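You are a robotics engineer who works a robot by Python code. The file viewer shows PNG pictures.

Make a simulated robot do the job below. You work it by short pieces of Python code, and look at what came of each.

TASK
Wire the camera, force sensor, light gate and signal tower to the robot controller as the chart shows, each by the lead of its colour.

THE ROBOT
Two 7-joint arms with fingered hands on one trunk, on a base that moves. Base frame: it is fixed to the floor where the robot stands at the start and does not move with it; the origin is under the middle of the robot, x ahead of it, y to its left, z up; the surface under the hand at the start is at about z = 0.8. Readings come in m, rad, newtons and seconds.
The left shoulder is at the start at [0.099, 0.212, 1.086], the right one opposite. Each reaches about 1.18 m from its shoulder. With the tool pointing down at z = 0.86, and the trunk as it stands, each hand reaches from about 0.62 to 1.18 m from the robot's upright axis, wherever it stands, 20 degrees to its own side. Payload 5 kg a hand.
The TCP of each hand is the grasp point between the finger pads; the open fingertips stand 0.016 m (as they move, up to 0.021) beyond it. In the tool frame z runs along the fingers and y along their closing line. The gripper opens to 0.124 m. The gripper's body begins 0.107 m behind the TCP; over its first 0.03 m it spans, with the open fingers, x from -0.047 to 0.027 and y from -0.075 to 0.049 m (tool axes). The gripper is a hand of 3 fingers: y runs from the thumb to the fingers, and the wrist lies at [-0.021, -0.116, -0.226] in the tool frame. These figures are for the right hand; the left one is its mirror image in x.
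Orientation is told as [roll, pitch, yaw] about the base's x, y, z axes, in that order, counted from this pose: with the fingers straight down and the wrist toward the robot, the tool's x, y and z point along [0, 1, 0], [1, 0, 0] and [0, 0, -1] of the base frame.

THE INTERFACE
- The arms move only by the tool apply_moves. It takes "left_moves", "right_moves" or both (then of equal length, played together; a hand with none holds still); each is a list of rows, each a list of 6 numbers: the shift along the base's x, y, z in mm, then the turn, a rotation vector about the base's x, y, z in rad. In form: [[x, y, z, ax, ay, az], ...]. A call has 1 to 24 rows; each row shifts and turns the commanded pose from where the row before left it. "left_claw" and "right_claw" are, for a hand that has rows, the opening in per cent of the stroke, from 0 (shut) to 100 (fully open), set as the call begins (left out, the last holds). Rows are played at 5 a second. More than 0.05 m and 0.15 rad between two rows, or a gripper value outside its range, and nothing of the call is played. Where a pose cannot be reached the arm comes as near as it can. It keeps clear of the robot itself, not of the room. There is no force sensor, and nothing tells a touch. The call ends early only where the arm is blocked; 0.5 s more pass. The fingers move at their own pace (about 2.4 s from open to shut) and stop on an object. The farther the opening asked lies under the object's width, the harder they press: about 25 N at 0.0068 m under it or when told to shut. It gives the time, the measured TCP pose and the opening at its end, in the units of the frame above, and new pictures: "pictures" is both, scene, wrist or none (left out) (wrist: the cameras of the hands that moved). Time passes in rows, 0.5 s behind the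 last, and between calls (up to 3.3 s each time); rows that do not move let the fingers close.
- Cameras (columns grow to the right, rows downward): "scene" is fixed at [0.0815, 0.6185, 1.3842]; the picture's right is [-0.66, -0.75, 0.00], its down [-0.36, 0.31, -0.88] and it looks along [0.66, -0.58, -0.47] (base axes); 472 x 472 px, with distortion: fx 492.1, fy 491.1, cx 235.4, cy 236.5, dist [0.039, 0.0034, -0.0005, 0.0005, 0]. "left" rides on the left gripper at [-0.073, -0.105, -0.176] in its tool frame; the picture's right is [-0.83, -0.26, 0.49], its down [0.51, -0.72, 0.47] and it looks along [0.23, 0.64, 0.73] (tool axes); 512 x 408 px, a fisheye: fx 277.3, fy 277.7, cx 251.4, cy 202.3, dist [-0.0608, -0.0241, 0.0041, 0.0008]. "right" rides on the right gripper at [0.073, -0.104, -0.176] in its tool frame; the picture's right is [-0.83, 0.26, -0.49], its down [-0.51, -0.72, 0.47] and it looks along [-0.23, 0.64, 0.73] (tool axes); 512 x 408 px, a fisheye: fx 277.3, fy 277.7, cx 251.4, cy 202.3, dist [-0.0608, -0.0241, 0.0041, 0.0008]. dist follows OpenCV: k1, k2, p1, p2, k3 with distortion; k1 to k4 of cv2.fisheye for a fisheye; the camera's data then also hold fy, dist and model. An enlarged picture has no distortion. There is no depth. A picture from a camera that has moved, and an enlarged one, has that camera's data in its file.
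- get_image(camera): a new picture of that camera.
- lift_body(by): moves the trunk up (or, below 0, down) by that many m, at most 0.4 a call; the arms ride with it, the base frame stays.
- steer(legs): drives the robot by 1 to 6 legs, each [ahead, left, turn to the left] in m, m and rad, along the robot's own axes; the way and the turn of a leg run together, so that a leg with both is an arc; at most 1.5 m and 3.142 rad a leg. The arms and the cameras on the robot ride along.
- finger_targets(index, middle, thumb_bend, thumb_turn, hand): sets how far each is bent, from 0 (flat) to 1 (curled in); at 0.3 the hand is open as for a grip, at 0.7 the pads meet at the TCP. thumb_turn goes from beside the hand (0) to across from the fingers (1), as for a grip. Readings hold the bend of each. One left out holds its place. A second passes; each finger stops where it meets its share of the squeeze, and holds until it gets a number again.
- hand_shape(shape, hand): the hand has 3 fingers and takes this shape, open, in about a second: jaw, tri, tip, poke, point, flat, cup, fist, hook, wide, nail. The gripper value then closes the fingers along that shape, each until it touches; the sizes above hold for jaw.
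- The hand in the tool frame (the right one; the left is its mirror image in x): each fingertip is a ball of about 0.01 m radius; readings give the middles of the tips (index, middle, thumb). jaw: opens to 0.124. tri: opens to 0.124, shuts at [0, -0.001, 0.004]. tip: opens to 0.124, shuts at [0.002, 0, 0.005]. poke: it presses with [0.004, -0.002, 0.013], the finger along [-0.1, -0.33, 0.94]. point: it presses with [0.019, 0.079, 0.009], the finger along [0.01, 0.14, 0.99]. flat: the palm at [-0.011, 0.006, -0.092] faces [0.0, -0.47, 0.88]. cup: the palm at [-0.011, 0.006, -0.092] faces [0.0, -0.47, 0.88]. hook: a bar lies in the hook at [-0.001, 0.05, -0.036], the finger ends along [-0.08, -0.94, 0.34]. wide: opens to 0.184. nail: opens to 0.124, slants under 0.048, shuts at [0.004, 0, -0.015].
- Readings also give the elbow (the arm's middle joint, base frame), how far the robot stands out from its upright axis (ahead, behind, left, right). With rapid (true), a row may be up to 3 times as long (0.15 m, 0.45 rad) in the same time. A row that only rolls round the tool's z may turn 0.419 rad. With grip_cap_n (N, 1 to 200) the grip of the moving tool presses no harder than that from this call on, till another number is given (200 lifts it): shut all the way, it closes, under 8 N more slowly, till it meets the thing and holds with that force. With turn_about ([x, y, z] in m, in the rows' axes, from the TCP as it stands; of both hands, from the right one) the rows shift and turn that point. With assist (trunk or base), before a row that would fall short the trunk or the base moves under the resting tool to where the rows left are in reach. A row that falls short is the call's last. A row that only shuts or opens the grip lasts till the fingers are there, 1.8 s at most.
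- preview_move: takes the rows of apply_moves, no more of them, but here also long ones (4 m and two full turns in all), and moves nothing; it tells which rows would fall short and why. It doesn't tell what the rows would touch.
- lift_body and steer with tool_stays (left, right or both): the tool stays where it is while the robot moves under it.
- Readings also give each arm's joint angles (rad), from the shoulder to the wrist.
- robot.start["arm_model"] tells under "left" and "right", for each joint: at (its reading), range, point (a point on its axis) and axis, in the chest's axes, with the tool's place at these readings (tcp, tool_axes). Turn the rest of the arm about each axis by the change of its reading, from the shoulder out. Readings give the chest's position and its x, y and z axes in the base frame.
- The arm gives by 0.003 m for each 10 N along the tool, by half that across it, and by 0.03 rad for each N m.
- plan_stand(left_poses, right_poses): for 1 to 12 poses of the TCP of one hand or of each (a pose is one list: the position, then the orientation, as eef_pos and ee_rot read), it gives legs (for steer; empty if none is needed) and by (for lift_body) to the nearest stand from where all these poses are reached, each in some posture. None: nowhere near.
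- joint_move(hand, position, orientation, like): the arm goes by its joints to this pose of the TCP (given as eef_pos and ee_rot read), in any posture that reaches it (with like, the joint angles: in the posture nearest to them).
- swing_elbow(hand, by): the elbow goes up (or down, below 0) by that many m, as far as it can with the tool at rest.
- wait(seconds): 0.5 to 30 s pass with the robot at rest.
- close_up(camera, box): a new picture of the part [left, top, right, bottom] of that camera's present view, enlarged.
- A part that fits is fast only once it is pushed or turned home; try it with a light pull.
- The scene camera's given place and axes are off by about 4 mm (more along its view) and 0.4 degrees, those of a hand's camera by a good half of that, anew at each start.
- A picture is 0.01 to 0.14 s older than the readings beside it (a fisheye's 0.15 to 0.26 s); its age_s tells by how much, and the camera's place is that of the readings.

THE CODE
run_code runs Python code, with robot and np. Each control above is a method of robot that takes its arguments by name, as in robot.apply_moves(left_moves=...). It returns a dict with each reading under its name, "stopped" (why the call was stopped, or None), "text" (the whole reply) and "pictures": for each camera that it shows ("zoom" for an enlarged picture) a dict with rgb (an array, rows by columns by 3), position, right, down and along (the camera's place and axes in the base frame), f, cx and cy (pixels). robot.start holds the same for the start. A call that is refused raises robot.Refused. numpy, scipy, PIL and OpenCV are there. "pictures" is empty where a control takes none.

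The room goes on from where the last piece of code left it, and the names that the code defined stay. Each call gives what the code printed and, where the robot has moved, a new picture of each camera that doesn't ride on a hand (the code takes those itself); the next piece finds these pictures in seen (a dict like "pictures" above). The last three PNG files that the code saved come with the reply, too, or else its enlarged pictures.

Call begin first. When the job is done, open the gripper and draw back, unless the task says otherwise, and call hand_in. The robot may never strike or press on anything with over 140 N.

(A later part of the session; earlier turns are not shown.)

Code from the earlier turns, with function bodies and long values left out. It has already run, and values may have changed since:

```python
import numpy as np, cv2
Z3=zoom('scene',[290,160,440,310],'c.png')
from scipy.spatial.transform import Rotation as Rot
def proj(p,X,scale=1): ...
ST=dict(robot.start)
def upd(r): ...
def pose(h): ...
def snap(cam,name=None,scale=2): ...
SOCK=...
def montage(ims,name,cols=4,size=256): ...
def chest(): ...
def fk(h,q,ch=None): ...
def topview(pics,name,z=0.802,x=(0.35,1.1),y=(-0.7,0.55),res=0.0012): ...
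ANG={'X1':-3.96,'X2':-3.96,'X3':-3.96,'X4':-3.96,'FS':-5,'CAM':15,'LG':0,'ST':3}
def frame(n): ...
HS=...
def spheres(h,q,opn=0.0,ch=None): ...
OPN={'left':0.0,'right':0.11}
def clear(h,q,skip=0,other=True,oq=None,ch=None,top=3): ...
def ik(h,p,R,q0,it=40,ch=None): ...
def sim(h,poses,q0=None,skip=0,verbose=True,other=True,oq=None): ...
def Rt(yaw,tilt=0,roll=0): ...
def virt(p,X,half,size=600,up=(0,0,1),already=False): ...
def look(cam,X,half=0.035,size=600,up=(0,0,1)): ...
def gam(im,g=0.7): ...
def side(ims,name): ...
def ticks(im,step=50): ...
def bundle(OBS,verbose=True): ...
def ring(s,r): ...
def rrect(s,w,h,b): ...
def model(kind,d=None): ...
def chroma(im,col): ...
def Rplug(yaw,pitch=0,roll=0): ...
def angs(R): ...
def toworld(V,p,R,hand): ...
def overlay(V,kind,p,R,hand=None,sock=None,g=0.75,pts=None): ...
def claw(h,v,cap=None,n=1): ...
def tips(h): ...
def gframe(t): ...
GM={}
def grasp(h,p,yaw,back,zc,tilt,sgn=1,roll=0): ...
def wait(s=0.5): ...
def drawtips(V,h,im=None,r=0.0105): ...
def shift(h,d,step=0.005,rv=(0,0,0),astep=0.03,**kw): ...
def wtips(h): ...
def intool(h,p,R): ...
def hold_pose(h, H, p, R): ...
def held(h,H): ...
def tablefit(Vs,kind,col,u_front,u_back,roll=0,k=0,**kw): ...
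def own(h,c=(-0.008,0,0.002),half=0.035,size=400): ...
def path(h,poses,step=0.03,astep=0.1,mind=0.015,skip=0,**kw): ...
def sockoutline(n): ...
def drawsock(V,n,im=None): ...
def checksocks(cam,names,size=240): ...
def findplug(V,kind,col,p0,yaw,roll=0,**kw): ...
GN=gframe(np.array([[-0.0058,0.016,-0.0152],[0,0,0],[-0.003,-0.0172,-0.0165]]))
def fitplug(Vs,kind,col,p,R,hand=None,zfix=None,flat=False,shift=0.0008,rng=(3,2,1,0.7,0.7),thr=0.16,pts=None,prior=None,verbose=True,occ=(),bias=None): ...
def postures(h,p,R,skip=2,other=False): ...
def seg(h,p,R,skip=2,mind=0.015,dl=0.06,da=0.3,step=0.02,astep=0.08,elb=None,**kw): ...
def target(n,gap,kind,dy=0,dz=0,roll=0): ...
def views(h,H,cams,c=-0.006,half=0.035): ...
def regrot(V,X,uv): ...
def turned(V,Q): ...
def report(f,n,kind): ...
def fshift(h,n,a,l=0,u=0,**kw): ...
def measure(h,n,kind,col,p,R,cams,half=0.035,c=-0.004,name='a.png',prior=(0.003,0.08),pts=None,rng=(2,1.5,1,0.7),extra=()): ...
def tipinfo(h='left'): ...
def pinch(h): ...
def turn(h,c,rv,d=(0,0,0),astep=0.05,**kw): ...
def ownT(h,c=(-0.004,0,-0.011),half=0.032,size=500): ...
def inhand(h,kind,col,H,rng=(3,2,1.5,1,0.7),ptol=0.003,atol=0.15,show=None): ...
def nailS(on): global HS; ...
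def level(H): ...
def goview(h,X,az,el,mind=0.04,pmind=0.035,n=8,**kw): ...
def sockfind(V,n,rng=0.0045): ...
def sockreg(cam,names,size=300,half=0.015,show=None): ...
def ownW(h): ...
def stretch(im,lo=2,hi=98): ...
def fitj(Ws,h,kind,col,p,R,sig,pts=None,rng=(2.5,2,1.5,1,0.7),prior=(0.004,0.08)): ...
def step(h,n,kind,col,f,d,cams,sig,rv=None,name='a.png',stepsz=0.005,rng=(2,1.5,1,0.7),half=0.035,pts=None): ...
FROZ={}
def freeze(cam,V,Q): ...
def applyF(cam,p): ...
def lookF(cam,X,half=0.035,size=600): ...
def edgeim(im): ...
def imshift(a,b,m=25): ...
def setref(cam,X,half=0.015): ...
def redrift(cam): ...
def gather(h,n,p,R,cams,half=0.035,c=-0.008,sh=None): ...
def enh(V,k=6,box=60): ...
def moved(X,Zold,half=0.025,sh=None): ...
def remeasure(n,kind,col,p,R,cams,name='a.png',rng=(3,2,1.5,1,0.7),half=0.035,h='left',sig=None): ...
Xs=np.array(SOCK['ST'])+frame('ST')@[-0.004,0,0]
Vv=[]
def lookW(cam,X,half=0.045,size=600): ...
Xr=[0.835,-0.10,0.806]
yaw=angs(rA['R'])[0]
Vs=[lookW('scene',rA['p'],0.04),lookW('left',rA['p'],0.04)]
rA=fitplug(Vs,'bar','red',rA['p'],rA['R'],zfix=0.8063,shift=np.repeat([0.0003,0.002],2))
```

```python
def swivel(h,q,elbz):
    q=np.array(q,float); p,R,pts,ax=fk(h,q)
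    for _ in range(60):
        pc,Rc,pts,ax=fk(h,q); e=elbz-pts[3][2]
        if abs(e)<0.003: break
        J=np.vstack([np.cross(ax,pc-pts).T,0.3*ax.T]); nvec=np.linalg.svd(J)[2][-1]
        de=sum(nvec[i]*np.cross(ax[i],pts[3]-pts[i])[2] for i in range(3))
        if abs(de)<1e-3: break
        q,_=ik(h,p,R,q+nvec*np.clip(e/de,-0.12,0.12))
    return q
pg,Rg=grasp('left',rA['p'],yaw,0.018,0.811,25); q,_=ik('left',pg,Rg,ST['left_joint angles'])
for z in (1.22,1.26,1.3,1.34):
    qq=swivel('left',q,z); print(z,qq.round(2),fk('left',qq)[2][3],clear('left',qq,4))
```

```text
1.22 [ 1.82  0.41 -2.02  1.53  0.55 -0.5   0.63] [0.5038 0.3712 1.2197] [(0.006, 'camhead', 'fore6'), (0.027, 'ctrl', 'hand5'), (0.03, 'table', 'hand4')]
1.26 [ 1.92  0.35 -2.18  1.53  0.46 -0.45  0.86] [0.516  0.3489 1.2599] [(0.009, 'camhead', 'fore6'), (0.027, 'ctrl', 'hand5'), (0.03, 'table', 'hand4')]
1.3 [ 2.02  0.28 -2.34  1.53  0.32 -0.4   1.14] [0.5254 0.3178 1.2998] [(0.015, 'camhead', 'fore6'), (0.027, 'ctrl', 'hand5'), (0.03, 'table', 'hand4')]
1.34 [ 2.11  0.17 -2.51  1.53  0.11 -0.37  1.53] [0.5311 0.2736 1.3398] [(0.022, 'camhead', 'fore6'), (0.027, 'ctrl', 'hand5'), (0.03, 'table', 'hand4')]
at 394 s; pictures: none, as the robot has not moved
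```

```python
c0,C0=chest()
def evalat(h,p,R,dx,dy,elbs=(1.15,1.22,1.29),skip=4):
    old=ST['chest position']; ST['chest position']=list(np.array(old)+[dx,dy,0]); out=[]
    try:
        for q0 in ([1.7,0.5,-1.6,1.5,1.0,-0.8,0],):
            q,e=ik(h,p,R,q0,it=80)
            if e>0.002: out.append('unreach'); continue
            for z in elbs:
                qq=swivel(h,q,z); c=[a for a in clear(h,qq,skip,False,top=6) if not(a[2] in('hand4','hand5','hand6') and a[1] in('ctrl','table','fs','lg','cambox'))][0]
                out.append((round(fk(h,qq)[2][3][2],2).item(),c,round(qq[5],2).item()))
    finally: ST['chest position']=old
    return out
for dy in (0,-0.2,-0.35):
    print('dy',dy)
    print(' pickA',evalat('left',pg,Rg,0,dy))
    for n in ('X1','X2','X3','X4'): print(' ',n,evalat('left',*grasp('left',SOCK[n],ANG[n],0.018,0.849,25),0,dy))
    print('  LG',evalat('left',*grasp('left',SOCK['LG'],0,0.018,0.849,12),0,dy))
    print('  yellow',evalat('left',*grasp('left',[0.66,-0.385,0],88,0.018,0.811,20),0,dy))
```

```text
dy 0
 pickA [(1.15, (0.002, 'camhead', 'fore6'), -0.61), (1.22, (0.006, 'camhead', 'fore6'), -0.5), (1.29, (0.013, 'camhead', 'fore6'), -0.41)]
  X1 [(1.15, (-0.018, 'camhead', 'fore6'), -0.58), (1.22, (-0.008, 'camhead', 'fore6'), -0.4), (1.29, (-0.007, 'camhead', 'fore7'), -0.26)]
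  X2 [(1.15, (-0.007, 'camhead', 'fore6'), -0.56), (1.22, (0.002, 'camhead', 'fore6'), -0.37), (1.29, (0.014, 'camhead', 'fore6'), -0.22)]
  X3 [(1.15, (0.004, 'camhead', 'fore5'), -0.54), (1.22, (0.024, 'camhead', 'fore5'), -0.36), (1.29, (0.047, 'camhead', 'fore6'), -0.19)]
  X4 [(1.15, (0.029, 'camhead', 'fore4'), -0.53), (1.22, (0.031, 'lgp', 'hand8'), -0.34), (1.29, (0.031, 'lgp', 'hand8'), -0.18)]
  LG [(1.15, (0.014, 'tower', 'hand11'), -0.64), (1.22, (0.014, 'tower', 'hand11'), -0.46), (1.29, (0.014, 'tower', 'hand11'), -0.27)]
  yellow ['unreach']
dy -0.2
 pickA [(1.15, (0.017, 'camhead', 'fore6'), -0.48), (1.22, (0.018, 'camhead', 'fore6'), -0.34), (1.29, (0.023, 'camhead', 'fore6'), -0.23)]
  X1 [(1.15, (-0.018, 'camhead', 'fore6'), -0.71), (1.22, (-0.008, 'camhead', 'fore6'), -0.56), (1.28, (-0.007, 'camhead', 'fore7'), -0.46)]
  X2 [(1.15, (-0.002, 'camhead', 'fore6'), -0.66), (1.22, (0.007, 'camhead', 'fore6'), -0.49), (1.29, (0.017, 'camhead', 'fore6'), -0.38)]
  X3 [(1.15, (0.016, 'camhead', 'fore5'), -0.62), (1.22, (0.033, 'camhead', 'fore5'), -0.45), (1.29, (0.051, 'camhead', 'fore6'), -0.32)]
  X4 [(1.15, (0.031, 'lgp', 'hand8'), -0.58), (1.22, (0.031, 'lgp', 'hand8'), -0.41), (1.29, (0.031, 'lgp', 'hand8'), -0.27)]
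  LG [(1.15, (0.014, 'tower', 'hand11'), -0.65), (1.22, (0.014, 'tower', 'hand11'), -0.48), (1.29, (0.014, 'tower', 'hand11'), -0.28)]
  yellow [(1.15, (-0.01, 'tower', 'fore5'), -1.66), (1.22, (0.004, 'tower', 'fore5'), -1.53), (1.29, (0.026, 'tower', 'fore5'), -1.37)]
dy -0.35
 pickA [(1.15, (0.033, 'camhead', 'fore6'), -0.43), (1.22, (0.033, 'camhead', 'fore6'), -0.25), (1.29, (0.036, 'camhead', 'fore6'), -0.04)]
  X1 [(1.15, (-0.017, 'camhead', 'fore6'), -0.88), (1.22, (-0.007, 'camhead', 'fore7'), -0.74), (1.26, (-0.007, 'camhead', 'fore7'), -0.69)]
  X2 [(1.15, (0.006, 'camhead', 'fore6'), -0.81), (1.22, (0.014, 'camhead', 'fore6'), -0.66), (1.27, (0.021, 'camhead', 'fore6'), -0.59)]
  X3 [(1.15, (0.036, 'camhead', 'fore5'), -0.74), (1.22, (0.049, 'camhead', 'fore5'), -0.59), (1.28, (0.057, 'camhead', 'fore6'), -0.5)]
  X4 [(1.15, (0.031, 'lgp', 'hand8'), -0.69), (1.22, (0.031, 'lgp', 'hand8'), -0.53), (1.29, (0.031, 'lgp', 'hand8'), -0.42)]
  LG [(1.15, (0.014, 'tower', 'hand11'), -0.69), (1.22, (0.014, 'tower', 'hand11'), -0.51), (1.29, (0.014, 'tower', 'hand11'), -0.32)]
  yellow [(1.15, (-0.008, 'tower', 'fore5'), -1.65), (1.22, (0.004, 'tower', 'fore5'), -1.54), (1.29, (0.024, 'tower', 'fore5'), -1.41)]
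at 394 s; pictures: none, as the robot has not moved
```

```python
q=ST['left_joint angles']; pts=fk('left',q)[2]; X=pts[5]+(pts[3]-pts[5])*0.1
b=snap('right'); print(proj(b,X))
ok=goview('right',X,255,0,dists=(0.55,0.62,0.7))
b=snap('right'); V=virt(b,X,0.28,800); im=gam(V['rgb']).copy()
C,r,names=spheres('left',ST['left_joint angles'],0.02)
for c,rr,n in zip(C,r,names):
    u=proj(V,c); cv2.circle(im,(int(u[0]),int(u[1])),int(rr*V['f']/np.linalg.norm(c-V['position'])),(255,255,0),1)
side([im],'a.png')
```

```text
[283.9641  67.7437]
OFF by [-2.8 -2.6 -0.5]
right [ 0.6111 -0.3695  1.061 ] [  5.4 -25.   65.8] w 0.0046 q [1.7, 1.454, -1.464, 1.799, -0.574, 0.904, 1.888] elb [0.1456, -0.6822, 1.2756] t 396.3
  clear [(0.077, 'tower', 'hand2'), (0.182, 'lgp', 'hand2')]
view D 0.55
at 396 s; pictures: scene, a.png
```

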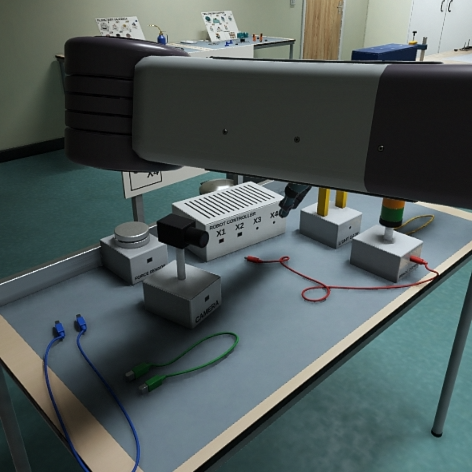

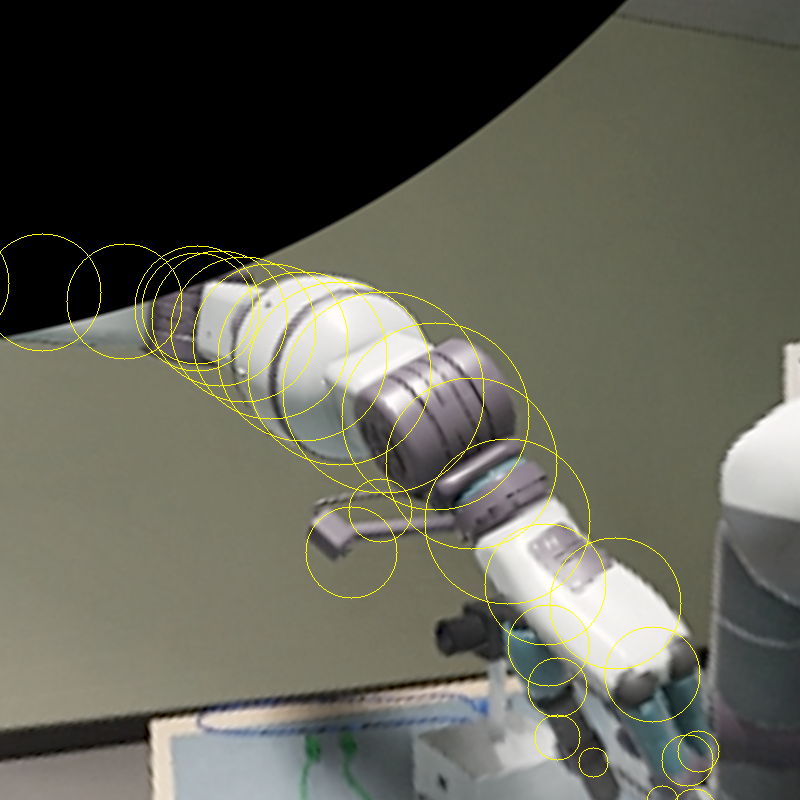

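```python
HS[11,3]=0.044; HS[12,3]=0.046; HS[13]=[0.078,-0.112,-0.186,0.03]
def spheres(h,q,opn=0.0,ch=None):
    p,R,pts,_=fk(h,q,ch); S=HSH[h].copy()
    S[[0,2],1]+=opn/2; S[[1,3],1]-=opn/2; S[[4,5],1]+=opn/4; S[6,1]-=opn/4
    if h=='left': S[:,0]*=-1
    C=[p+S[:,:3]@R.T]; r=[S[:,3]]; names=['hand%d'%i for i in range(len(S))]
    for a,b,rr,nm in [(pts[1],pts[3],[0.065]*7,'upper'),(pts[3],pts[5],[0.072,0.062,0.062,0.07,0.074,0.072,0.056,0.06],'fore')]:
        n=len(rr); t=np.linspace(0,1,n)[:,None]; C.append(a+(b-a)*t); r.append(rr); names+=[nm+str(i) for i in range(n)]
    return np.vstack(C),np.concatenate(r),names
nailS(False); HTIP=HS.copy(); nailS(True); HNAIL=HS.copy(); HSH={'left':HTIP,'right':HTIP}
MIR=np.array([-1,1,1])
TIPS={'tip':np.array([[-0.0022,0.0158,0.0054],[0,0,0],[-0.0002,-0.0175,0.0037]]),'nail':np.array([[-0.0058,0.016,-0.0152],[0,0,0],[-0.003,-0.0172,-0.0165]])}
def setshape(h,s,v=19):
    upd(robot.hand_shape(shape=s,hand=h)); claw(h,v,cap=200); HSH[h]=HNAIL if s=='nail' else HTIP; GM[h]=gframe(TIPS[s]*(1 if h=='left' else MIR)); OPN[h]=max(0,v*0.00124-0.012)
setshape('left','nail',19)
pg,Rg=grasp('left',rA['p'],yaw,0.018,0.811,25)
seg('left',pg+[0,0,0.02],Rg,skip=4,dl=0.06,elb=1.3); wait()
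print(clear('left',ik('left',pg,Rg,ST['left_joint angles'])[0],4)); print(wtips('left')[[0,2]])
Xc=rA['p']-0.018*rA['R'][:,0]+[0,0,0.01]
side([drawtips(V,'left',overlay(V,'bar',rA['p'],rA['R']),r=0.01) for V in (lookW('scene',Xc,0.05),lookW('left',Xc,0.05))],'a.png')
```

```text
left [ 0.8113 -0.0525  0.8179] [ 24.9  -4.  -63.1] w 0.0234 q [2.019, 0.304, -2.297, 1.545, 0.41, -0.412, 1.03] elb [0.5203, 0.33, 1.3048] t 405.5
  clear [(0.025, 'ctrl', 'hand5'), (0.04, 'camhead', 'fore6')]
[(0.027, 'ctrl', 'hand5'), (0.03, 'camhead', 'fore6'), (0.03, 'table', 'hand4')]
[[ 0.8115 -0.0767  0.8303]
 [ 0.7917 -0.0355  0.8303]]
at 406 s; pictures: scene, a.png
```

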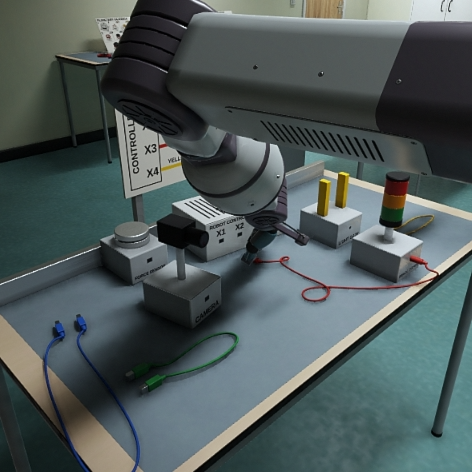

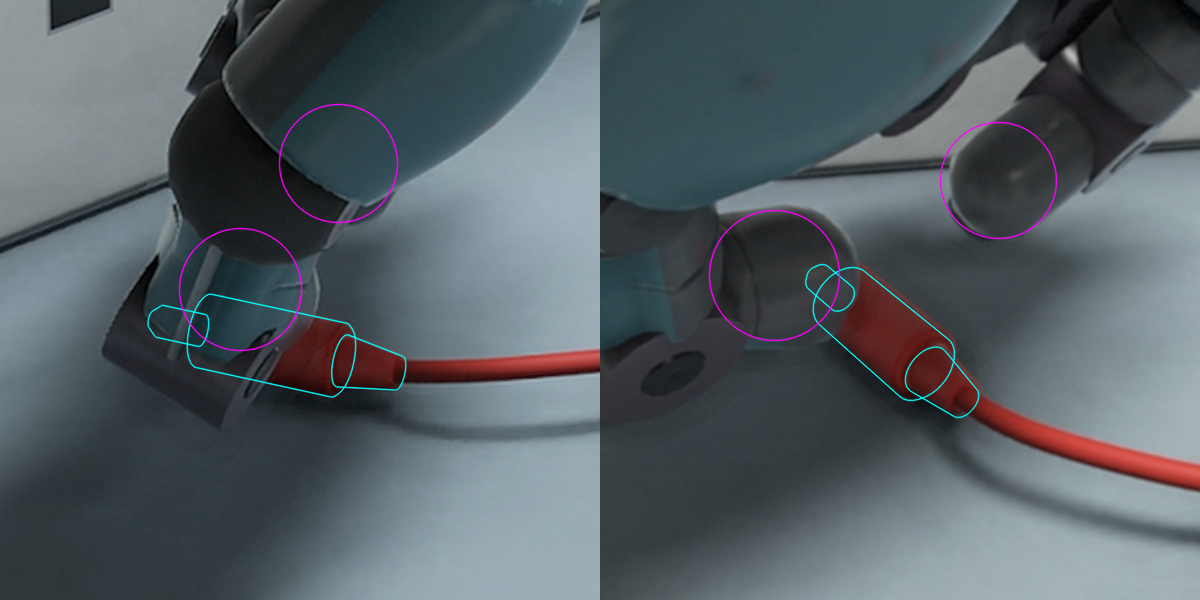

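```python
def H_nom(h,back,tilt,depth=0.0045,sgn=None,roll=0):
    sgn=(1 if h=='left' else -1) if sgn is None else sgn; m,G=GM[h]
    Rw=Rt(-90*sgn,tilt*sgn)@G.T      # tool in a world where the plug points along +x
    return m+Rw.T@np.array([back,0,-depth]),Rw.T@Rplug(0,0,roll)
shift('left',[-0.001,-0.0005,-0.021]); print(wtips('left')[[0,2]])
claw('left',0,cap=5,n=6); wait(0.5); tipinfo(); print(wtips('left')[[0,2]])
sh=[]; H=inhand('left','bar','red',H_nom('left',0.018,25),show=sh)
shift('left',[0,0,0.008],step=0.008); tipinfo(); H=inhand('left','bar','red',H,show=sh); side(sh,'a.png')
```

```text
shift [ -1.   -0.5 -21. ] got [ -0.4  -1.1 -18.9] at [ 0.8106 -0.0538  0.7989] w 0.0237
[[ 0.8112 -0.0778  0.8114]
 [ 0.792  -0.0378  0.8121]]
t 410.0 w 0.007 [-0.0061  0.0123 -0.0142] [-0.0029 -0.0159 -0.017 ] d 28.5
[[ 0.8071 -0.0701  0.8115]
 [ 0.7958 -0.0439  0.8133]]
inhand [11.  -0.1 -4.2] tilt 24.3 yaw 3.0 pinch in plug [-18.9   0.9   3.9] ax [ 0.08 -1.   -0.04]
shift [0. 0. 8.] got [-1.6 -0.3  4.5] at [ 0.8105 -0.0549  0.8048] w 0.0056
t 411.1 w 0.0056 [-0.0061  0.0123 -0.0142] [-0.0032 -0.0163 -0.0162] d 28.8
inhand [11.4 -0.7 -3.3] tilt 24.0 yaw 2.0 pinch in plug [-19.5   0.9   4.3] ax [ 0.06 -1.   -0.05]
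at 411 s; pictures: scene, a.png
```

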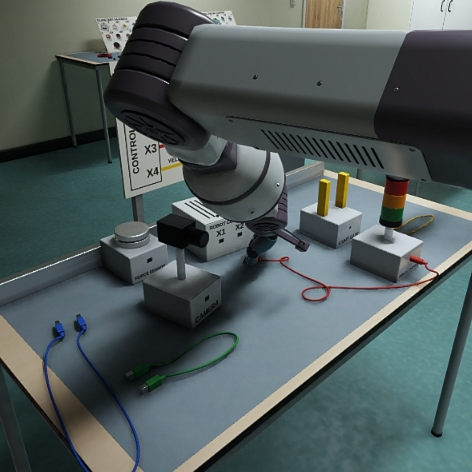

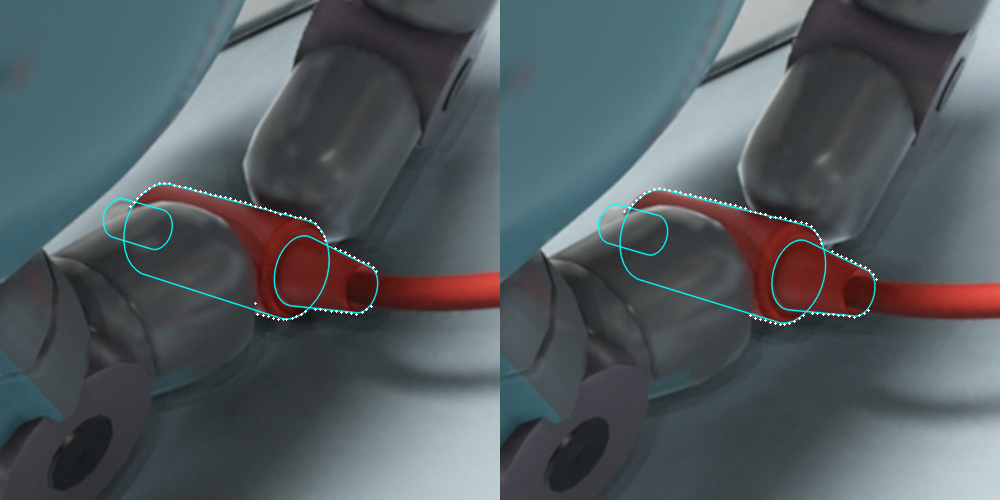

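```python
H=level(H)
w1=hold_pose('left',H,[0.81,-0.09,0.845],Rplug(8)); w2=hold_pose('left',H,*target('X3',0.012,'bar',dz=0.002))
qx,_=sim('left',[w1,w2],skip=0)
goview('right',SOCK['X3'],256,20,oq=qx,dists=(0.33,0.39,0.46),mind=0.035)
def register(cam,names,ref=None,refhalf=0.015):
    sh=[]; qs=[]
    for n in names:
        V=look(cam,SOCK[n],0.015,300); uv,sc,off=sockfind(V,n); Q=regrot(V,SOCK[n],uv); print(' reg',cam,n,off.round(2),'score %.2f'%sc); qs.append(Rot.from_matrix(Q).as_rotvec())
        sh.append(drawsock(turned(V,Q),n,stretch(V['rgb'])))
    freeze(cam,V,Rot.from_rotvec(np.mean(qs,0)).as_matrix())
    if ref is not None: setref(cam,ref,refhalf); sh.append(FROZ[cam]['ref'][2])
    return sh
sh=register('right',['X3'],np.array(SOCK['X4'])+[0,0,0.012],0.02)
claw('left',0,cap=8)
seg('left',*w1,skip=4,mind=0.008); seg('left',*w2,skip=4,mind=0.002)
H=level(inhand('left','bar','red',H)); p,R=held('left',H)
Ws=gather('left','X3',p,R,['right','scene','left'])
montage([drawsock(V,'X3',overlay(V,'bar',p,R,g=0.6)) for V in Ws],'a.png',3,500); side(sh,'b.png')
```

```text
[ 0.8012 -0.0923  0.8373] err 0.000 path (0.017, 'table', 'hand3') end [(0.038, 'table', 'hand0'), (0.042, 'ctrl', 'hand5'), (0.075, 'camhead', 'fore7')] q [ 2.15  0.16 -2.47  1.49  0.5  -0.11  0.94] elb [0.53 0.27 1.36]
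[ 0.8326 -0.1204  0.8388] err 0.000 path (0.017, 'ctrl', 'hand5') end [(0.017, 'ctrl', 'hand5'), (0.04, 'table', 'hand0'), (0.067, 'lg', 'hand4')] q [ 2.13  0.08 -2.51  1.29  0.27  0.17  1.07] elb [0.53 0.23 1.35]
right [ 0.7848 -0.3266  1.0854] [-24.2 -27.1  82.1] w 0.0046 q [1.703, 1.192, -1.403, 1.573, -0.597, 0.749, 1.511] elb [0.2611, -0.6429, 1.2541] t 413.8
  clear [(0.104, 'lgp', 'hand1'), (0.161, 'tower', 'hand3')]
right [ 0.9554 -0.2834  0.9535] [-53.6 -21.3  97.9] w 0.0046 q [1.421, 0.778, -1.141, 1.04, -0.51, 0.768, 0.712] elb [0.3803, -0.5232, 1.1274] t 417.6
  clear [(0.063, 'ctrl', 'hand0'), (0.065, 'lgp', 'hand13')]
view D 0.33
 reg right X3 [ 0.71 -0.71] score 0.75
left [ 0.8019 -0.0929  0.8379] [ 24.2  -0.1 -80.2] w 0.006 q [2.142, 0.164, -2.463, 1.482, 0.492, -0.11, 0.935] elb [0.5283, 0.2666, 1.3638] t 419.8
  clear [(0.042, 'ctrl', 'hand5'), (0.066, 'table', 'hand4')]
left [ 0.8325 -0.1205  0.8364] [ 24.1   0.1 -91.7] w 0.0054 q [2.131, 0.063, -2.539, 1.29, 0.464, 0.169, 0.904] elb [0.532, 0.2221, 1.3586] t 420.9
  clear [(0.018, 'ctrl', 'hand5'), (0.065, 'lg', 'hand4')]
inhand [11.2 -1.1 -3.4] tilt 24.2 yaw 2.4 pinch in plug [-19.2   0.9   4. ] ax [ 0.04 -1.    0.02]
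 drift right [0.1  0.19] 0.95
at 421 s; pictures: scene, a.png, b.png
```

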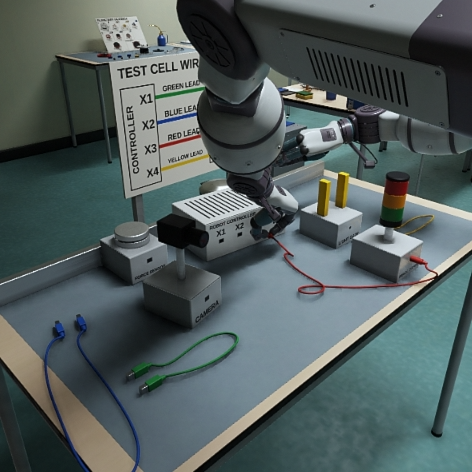

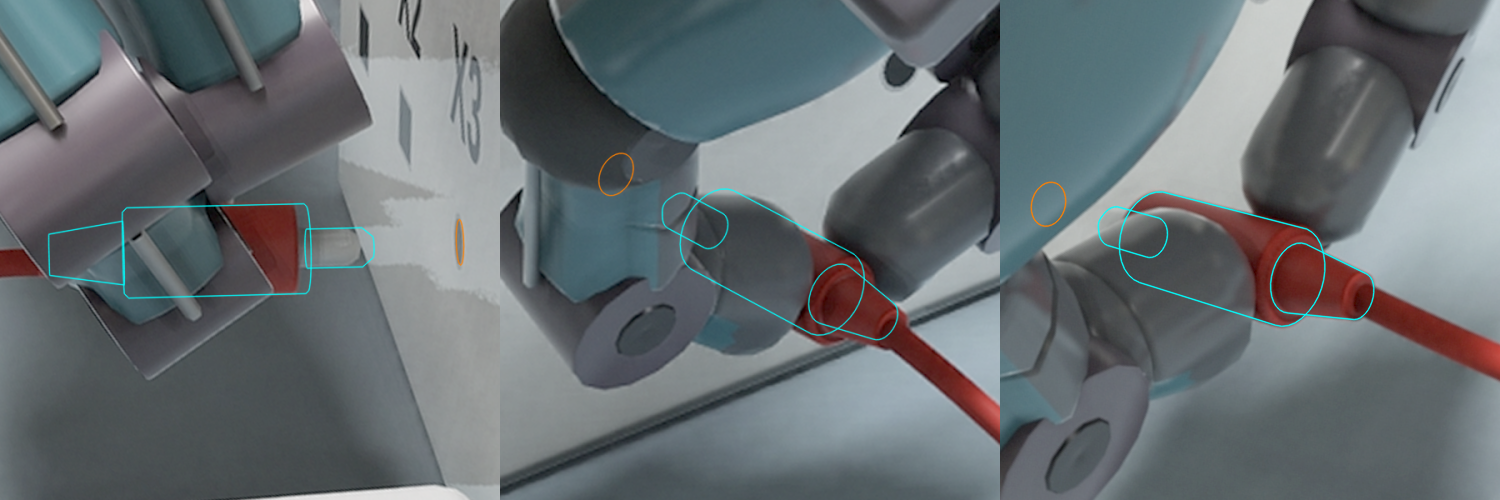

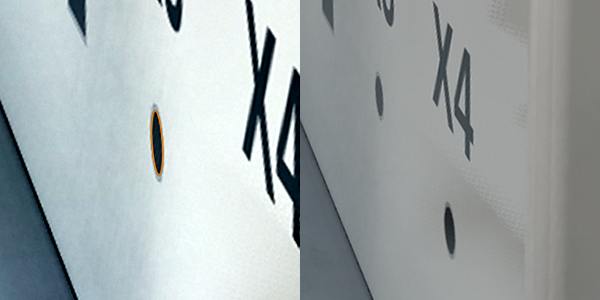

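```python
def fitj(Ws,h,kind,col,p,R,sig,pts=None,rng=(2.5,2,1.5,1,0.7),prior=(0.004,0.06)):
    return fitplug(Ws,kind,col,p,R,shift=np.repeat(sig,2),rng=rng,prior=prior,pts=pts)
CAMS=['right','scene','left']; SIG=[0.00015,0.00015,0.003]
f={'p':p+[-0.0017,0,-0.0005],'R':R}
f=step('left','X3','bar','red',f,[0,0,0],CAMS,SIG,name='b.png')
e=f['e']; f=step('left','X3','bar','red',f,[-e[0]-2.5,-e[1],-e[2]],CAMS,SIG,stepsz=0.004)
```

```text
drift right [-0.   -0.05] 0.96
fit [ 0.8394 -0.1191  0.8438] [-3.8  0.2  0. ] n [39, 52, 77] med 0.06 offs [[0.1, -0.1], [0.1, 0.1], [-1.4, -0.8]] bias [ 0.06  0.08 -0.01]
tip rel socket [ahead,left,up] mm [-14.25   0.78  -0.58] yaw,pitch,roll [0.2 0.2 0. ]
t 420.9 w 0.0054 [-0.0061  0.0108 -0.0136] [-0.0032 -0.0163 -0.0162] d 27.4
shift [11.7 -1.6  0.6] got [ 9.9 -3.7  1.1] at [ 0.8424 -0.1242  0.8375] w 0.0047
 drift right [0.17 0.19] 0.87
fit [ 0.8507 -0.1217  0.8436] [-3.7  0.3  0. ] n [41, 50, 78] med 0.06 offs [[0.0, -0.0], [0.0, 0.0], [-0.0, -2.4]] bias [0.03 0.07 0.03]
tip rel socket [ahead,left,up] mm [-2.82 -0.98 -0.76] yaw,pitch,roll [0.3 0.3 0. ]
t 423.1 w 0.0047 [-0.0061  0.0108 -0.0136] [-0.0032 -0.0163 -0.0162] d 27.4
at 423 s; pictures: scene, b.png, a.png
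```

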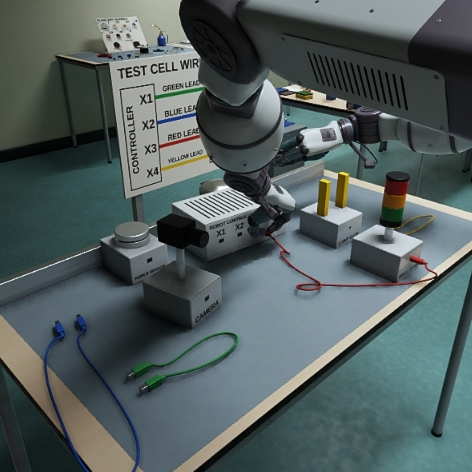

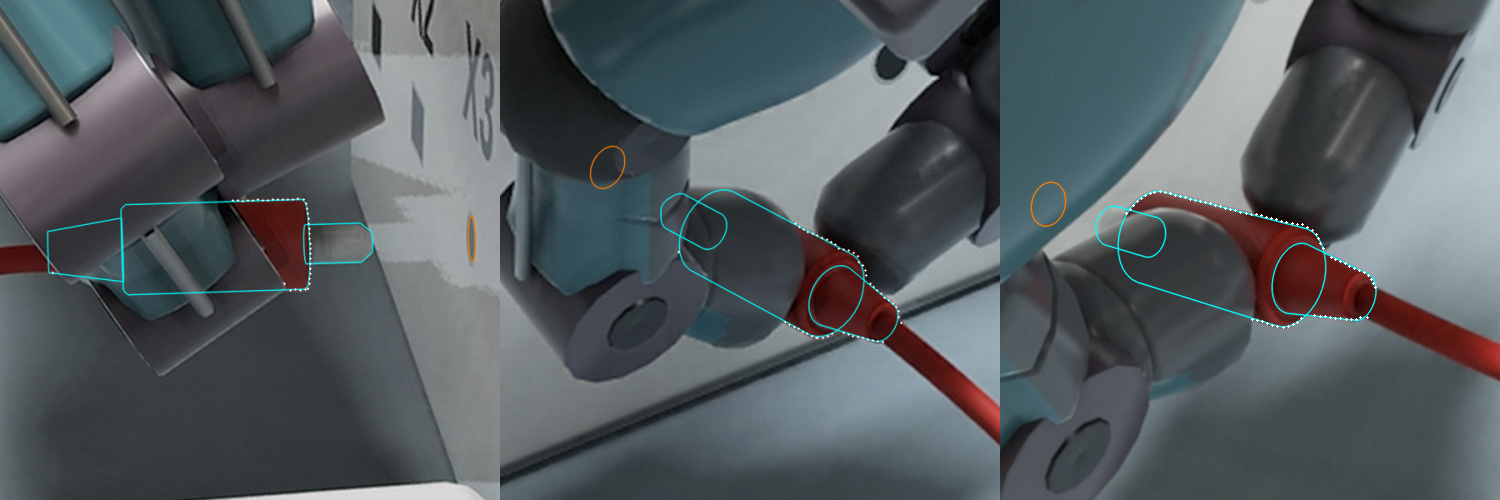

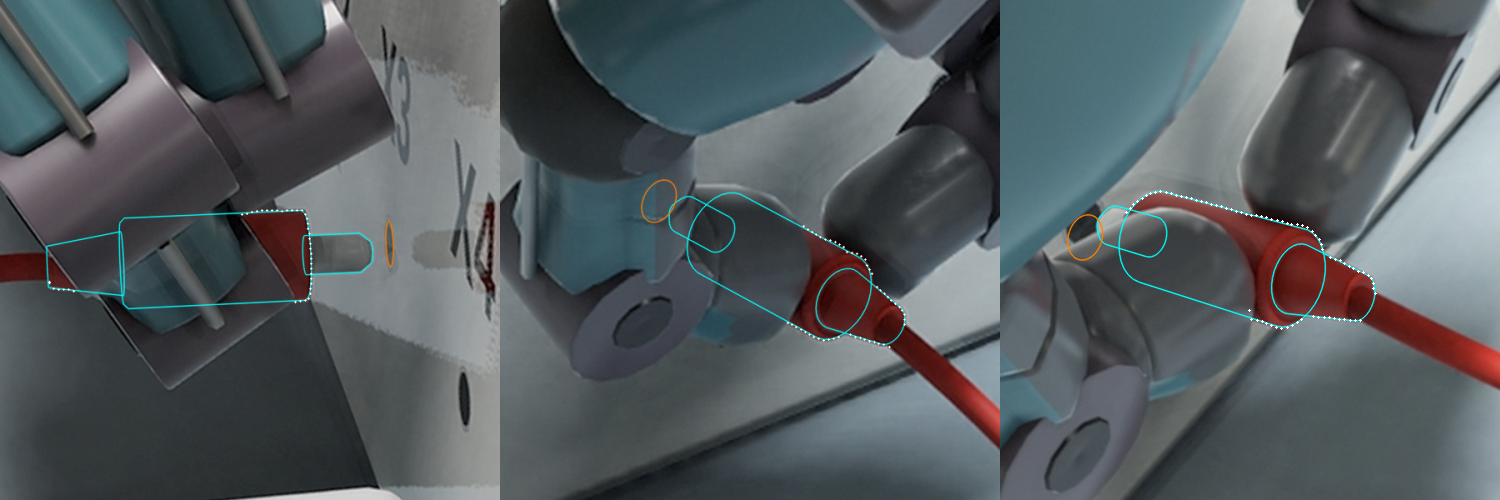

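```python
def align(h,n,kind,col,f,gap,cams,sig,tol=0.45,maxit=4,gain=0.8,name='b.png'):
    for i in range(maxit):
        e=f['e']
        if abs(e[1])<tol and abs(e[2])<tol and abs(e[0]+gap)<0.8: return f,True
        f=step(h,n,kind,col,f,[-e[0]-gap,-gain*e[1],-gain*e[2]],cams,sig,stepsz=0.003,name=name)
    e=f['e']; return f,(abs(e[1])<tol*1.3 and abs(e[2])<tol*1.3)
f,ok=align('left','X3','bar','red',f,1.0,CAMS,SIG)
if ok:
    f=step('left','X3','bar','red',f,[3.5,-0.5*f['e'][1],-0.5*f['e'][2]],CAMS,SIG,stepsz=0.0012,rng=(3,2,1.5,1,0.7))
```

```text
shift [1.9 0.7 0.6] got [2.5 2.4 0.9] at [ 0.8449 -0.1218  0.8384] w 0.0047
 drift right [-0.01 -0.04] 0.86
fit [ 0.8535 -0.1204  0.8446] [-3.8  0.5  0. ] n [45, 50, 77] med 0.06 offs [[0.0, -0.0], [0.0, 0.0], [-0.4, -1.5]] bias [0.01 0.07 0.05]
tip rel socket [ahead,left,up] mm [-0.14  0.49  0.24] yaw,pitch,roll [0.2 0.5 0. ]
t 424.8 w 0.0047 [-0.0061  0.0108 -0.0136] [-0.0032 -0.0163 -0.0162] d 27.4
shift [-0.9 -0.3 -0.2] got [-0.5 -0.2  0.3] at [ 0.8444 -0.122   0.8387] w 0.0047
 drift right [0.01 0.01] 0.87
fit [ 0.8528 -0.1211  0.8446] [-3.8  0.5  0. ] n [42, 51, 77] med 0.05 offs [[0.0, 0.0], [0.0, 0.0], [-0.9, -1.5]] bias [0.01 0.08 0.06]
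tip rel socket [ahead,left,up] mm [-0.76 -0.25  0.23] yaw,pitch,roll [0.1 0.5 0. ]
t 425.7 w 0.0047 [-0.0061  0.0108 -0.0136] [-0.0032 -0.0163 -0.0162] d 27.4
shift [ 3.5 -0.1 -0.1] got [ 3.6  0.  -0.2] at [ 0.848  -0.122   0.8385] w 0.0052
 drift right [0.09 0.2 ] 0.79
fit [ 0.8552 -0.1209  0.8445] [-4.7  0.9  0. ] n [48, 51, 79] med 0.06 offs [[-0.0, 0.0], [-0.0, -0.0], [-0.9, -1.0]] bias [-0.02  0.05  0.06]
tip rel socket [ahead,left,up] mm [ 1.54 -0.    0.26] yaw,pitch,roll [-0.7  0.9  0. ]
t 427.3 w 0.0052 [-0.0061  0.0108 -0.0136] [-0.0032 -0.0163 -0.0162] d 27.4
at 427 s; pictures: scene, b.png, a.png
```

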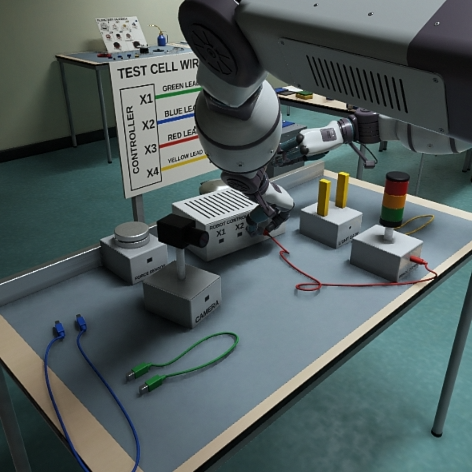

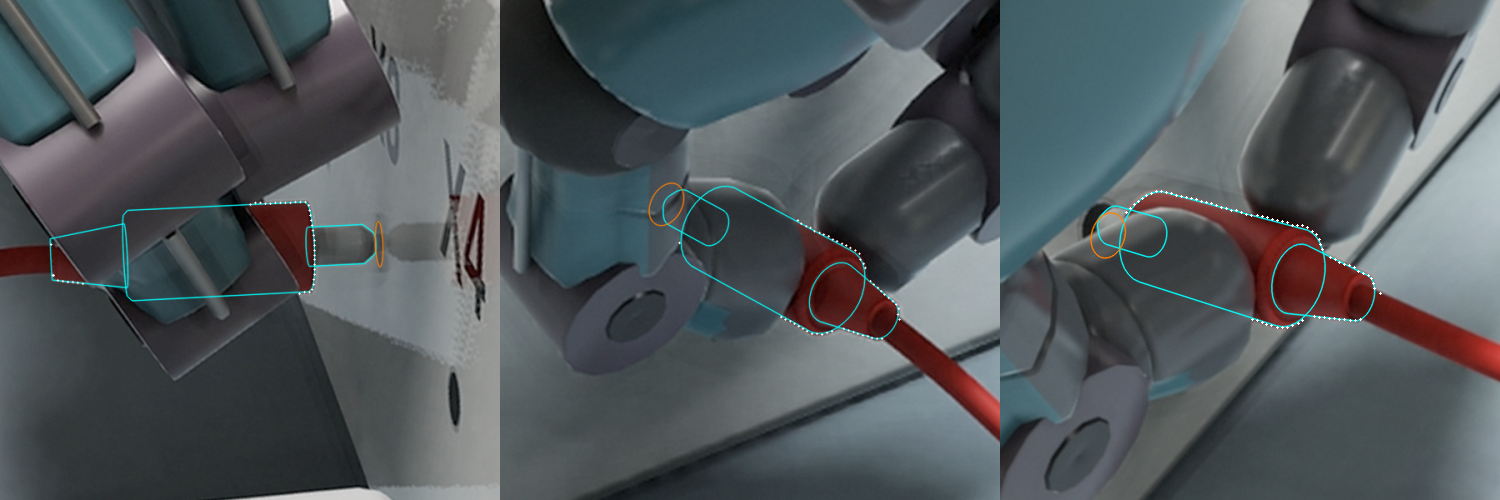

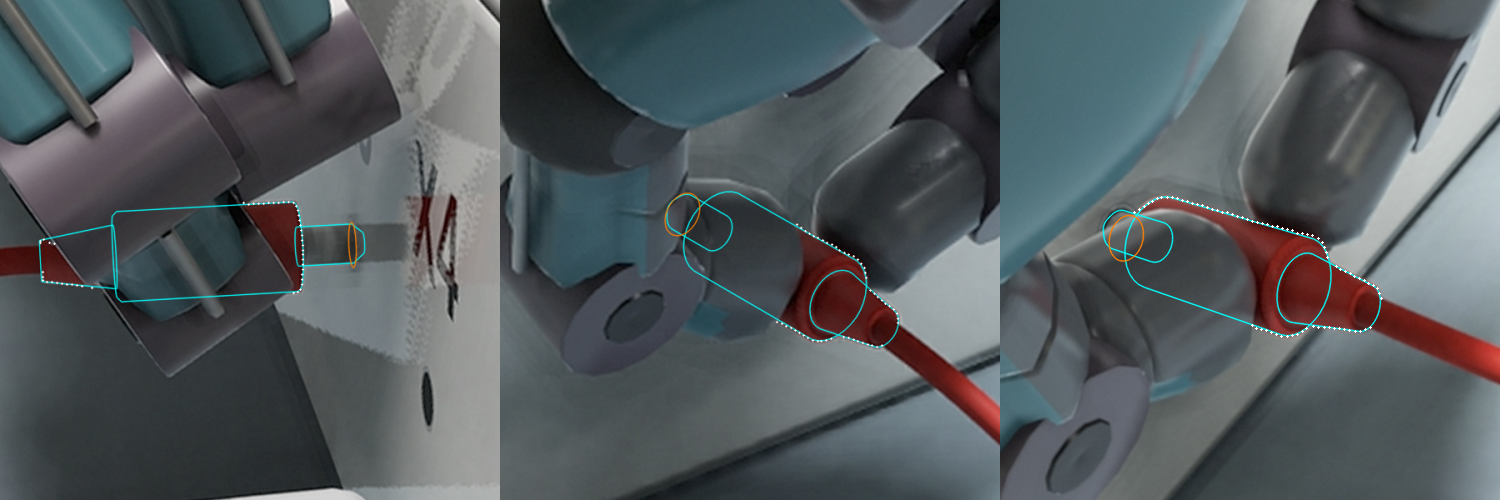

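```python
claw('left',0,cap=14)
f=step('left','X3','bar','red',f,[2.5,0,0],CAMS,SIG,stepsz=0.0012,name='b.png')
if f['e'][0]>2.2:
    c,y=pinch('left'); turn('left',c+[0,0,-0.002],y*np.radians(12),d=frame('X3')@[0.001,0,0],astep=0.06)
    f=step('left','X3','bar','red',f,[0,0,0],CAMS,SIG)
```

```text
shift [ 2.5 -0.2  0. ] got [ 0.6 -1.2  0.5] at [ 0.8487 -0.1232  0.8389] w 0.0043
 drift right [0.15 0.1 ] 0.76
fit [ 0.856  -0.1209  0.8441] [-3.5  2.9  0. ] n [53, 53, 80] med 0.06 offs [[-0.0, 0.0], [-0.0, -0.0], [-0.3, -2.0]] bias [-0.02  0.04  0.06]
tip rel socket [ahead,left,up] mm [2.38 0.22 0.14] yaw,pitch,roll [0.5 2.9 0. ]
t 429.5 w 0.0043 [-0.0061  0.0108 -0.0136] [-0.0032 -0.0163 -0.0162] d 27.4
 drift right [ 0.03 -0.09] 0.80
fit [ 0.8572 -0.1207  0.8441] [-6.8  1.8  0.1] n [43, 61, 59] med 0.07 offs [[0.0, -0.0], [0.0, 0.0], [-1.1, -1.5]] bias [0.02 0.07 0.1 ]
tip rel socket [ahead,left,up] mm [ 3.57 -0.06 -0.08] yaw,pitch,roll [-2.8  1.8  0.1]
t 431.4 w 0.0041 [-0.0061  0.0108 -0.0136] [-0.0032 -0.0163 -0.0162] d 27.4
at 431 s; pictures: scene, b.png, a.png
```

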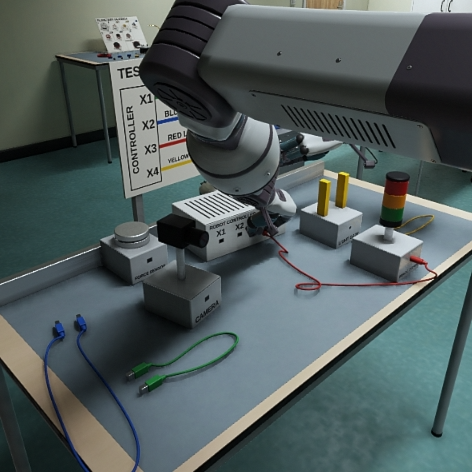

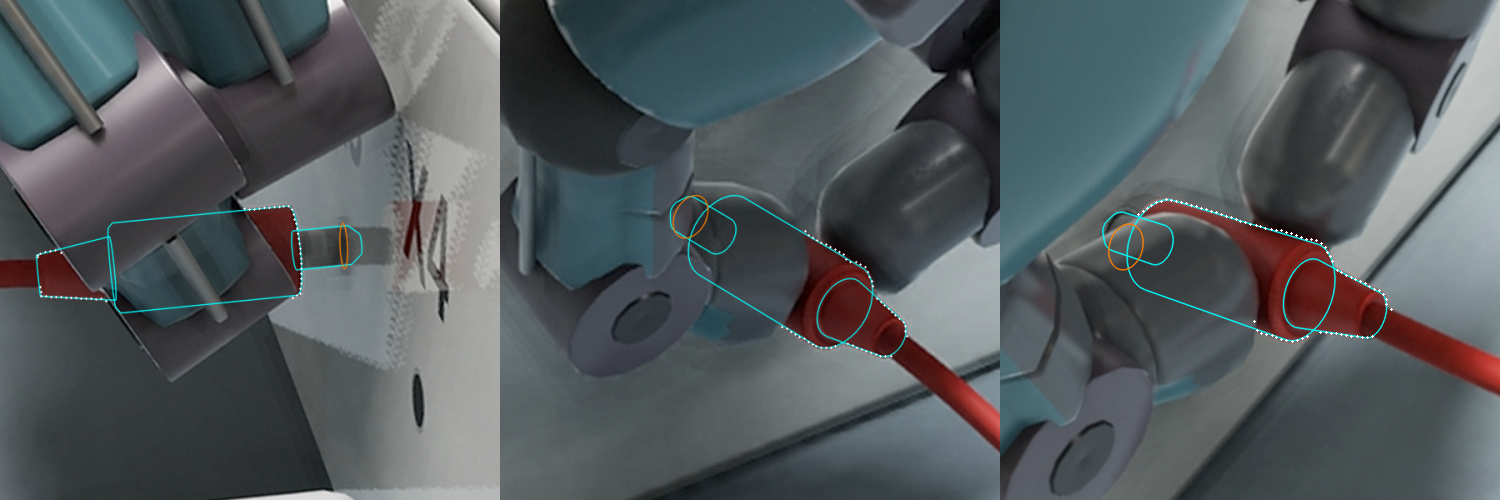

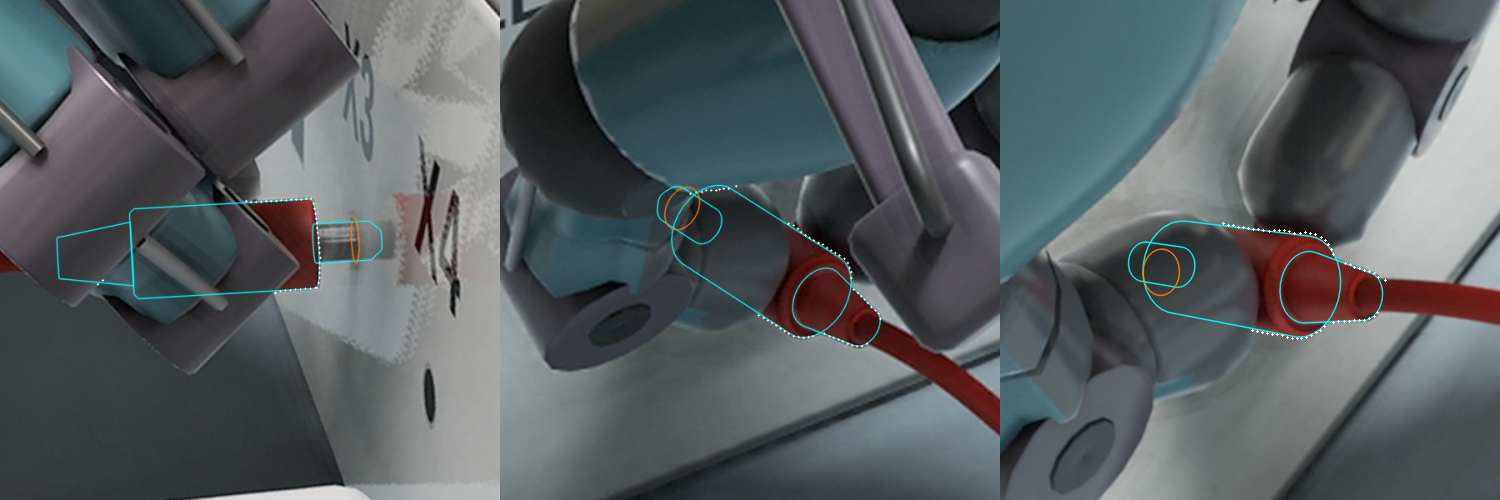

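```python
f=step('left','X3','bar','red',f,[4,-0.7,0.5],CAMS,SIG,stepsz=0.002,rng=(3,2,1.5,1,0.7))
def sockshift(n):
    V=lookF('scene',SOCK[n],0.015,300); uv,sc,off=sockfind(V,n); print(' scene',n,off.round(2),'%.2f'%sc); return off
sockshift('X1')
```

```text
shift [ 3.9 -1.   0.5] got [ 3.9 -1.1  1.7] at [ 0.856  -0.1229  0.8435] w 0.0039
 drift right [0.27 0.19] 0.68
fit [ 0.8577 -0.1207  0.8437] [-5.5  6.   0. ] n [52, 59, 68] med 0.06 offs [[-0.1, 0.1], [-0.0, -0.1], [-2.0, -2.1]] bias [0.   0.04 0.07]
tip rel socket [ahead,left,up] mm [4.04 0.25 0.21] yaw,pitch,roll [-1.5  6.   0. ]
t 432.8 w 0.0039 [-0.0065  0.01   -0.0152] [-0.0032 -0.0163 -0.0162] d 26.5
 scene X1 [0.03 0.11] 1.04
at 433 s; pictures: scene, a.png
```

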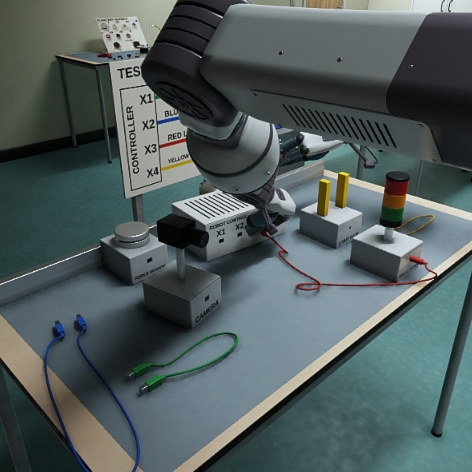

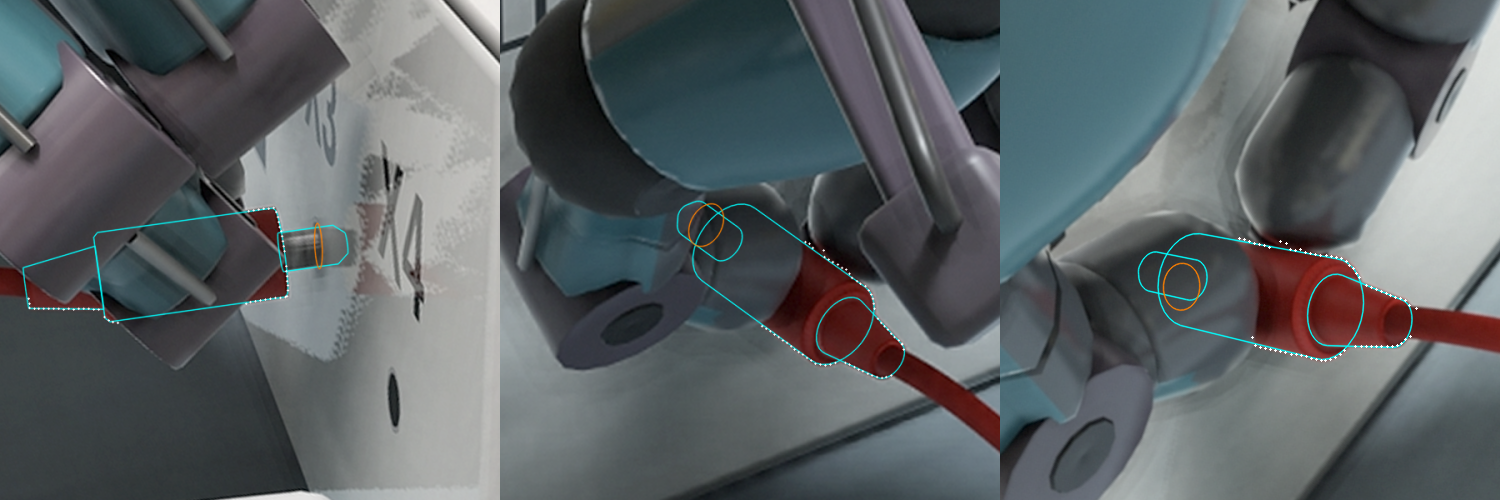

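```python
claw('left',0,cap=6); fshift('left','X3',-1.5,0,0,step=0.002); claw('left',22,cap=6); wait(0.5)
fshift('left','X3',-15,0,22,step=0.005)
f=remeasure('X3','bar','red',f['p'],f['R'],['right','scene']); sockshift('X1')
```

```text
shift [-1.5  0.1  0. ] got [-0.6  0.  -0.2] at [ 0.8551 -0.1235  0.843 ] w 0.0039
shift [-15.   1.  22.] got [-14.1   0.8  21.2] at [ 0.8411 -0.1218  0.8635] w 0.0264
 drift right [-0.55 -0.51] 0.85
fit [ 0.8576 -0.1212  0.8435] [-2.7  6.2 -0.3] n [127, 91] med 0.05 offs [[-0.0, 0.0], [-0.0, -0.0]] bias [0.03 0.01]
tip rel socket [ahead,left,up] mm [3.95 0.11 0.08] yaw,pitch,roll [ 1.3  6.2 -0.3]
 scene X1 [0.03 0.11] 1.05
at 439 s; pictures: scene, a.png
```

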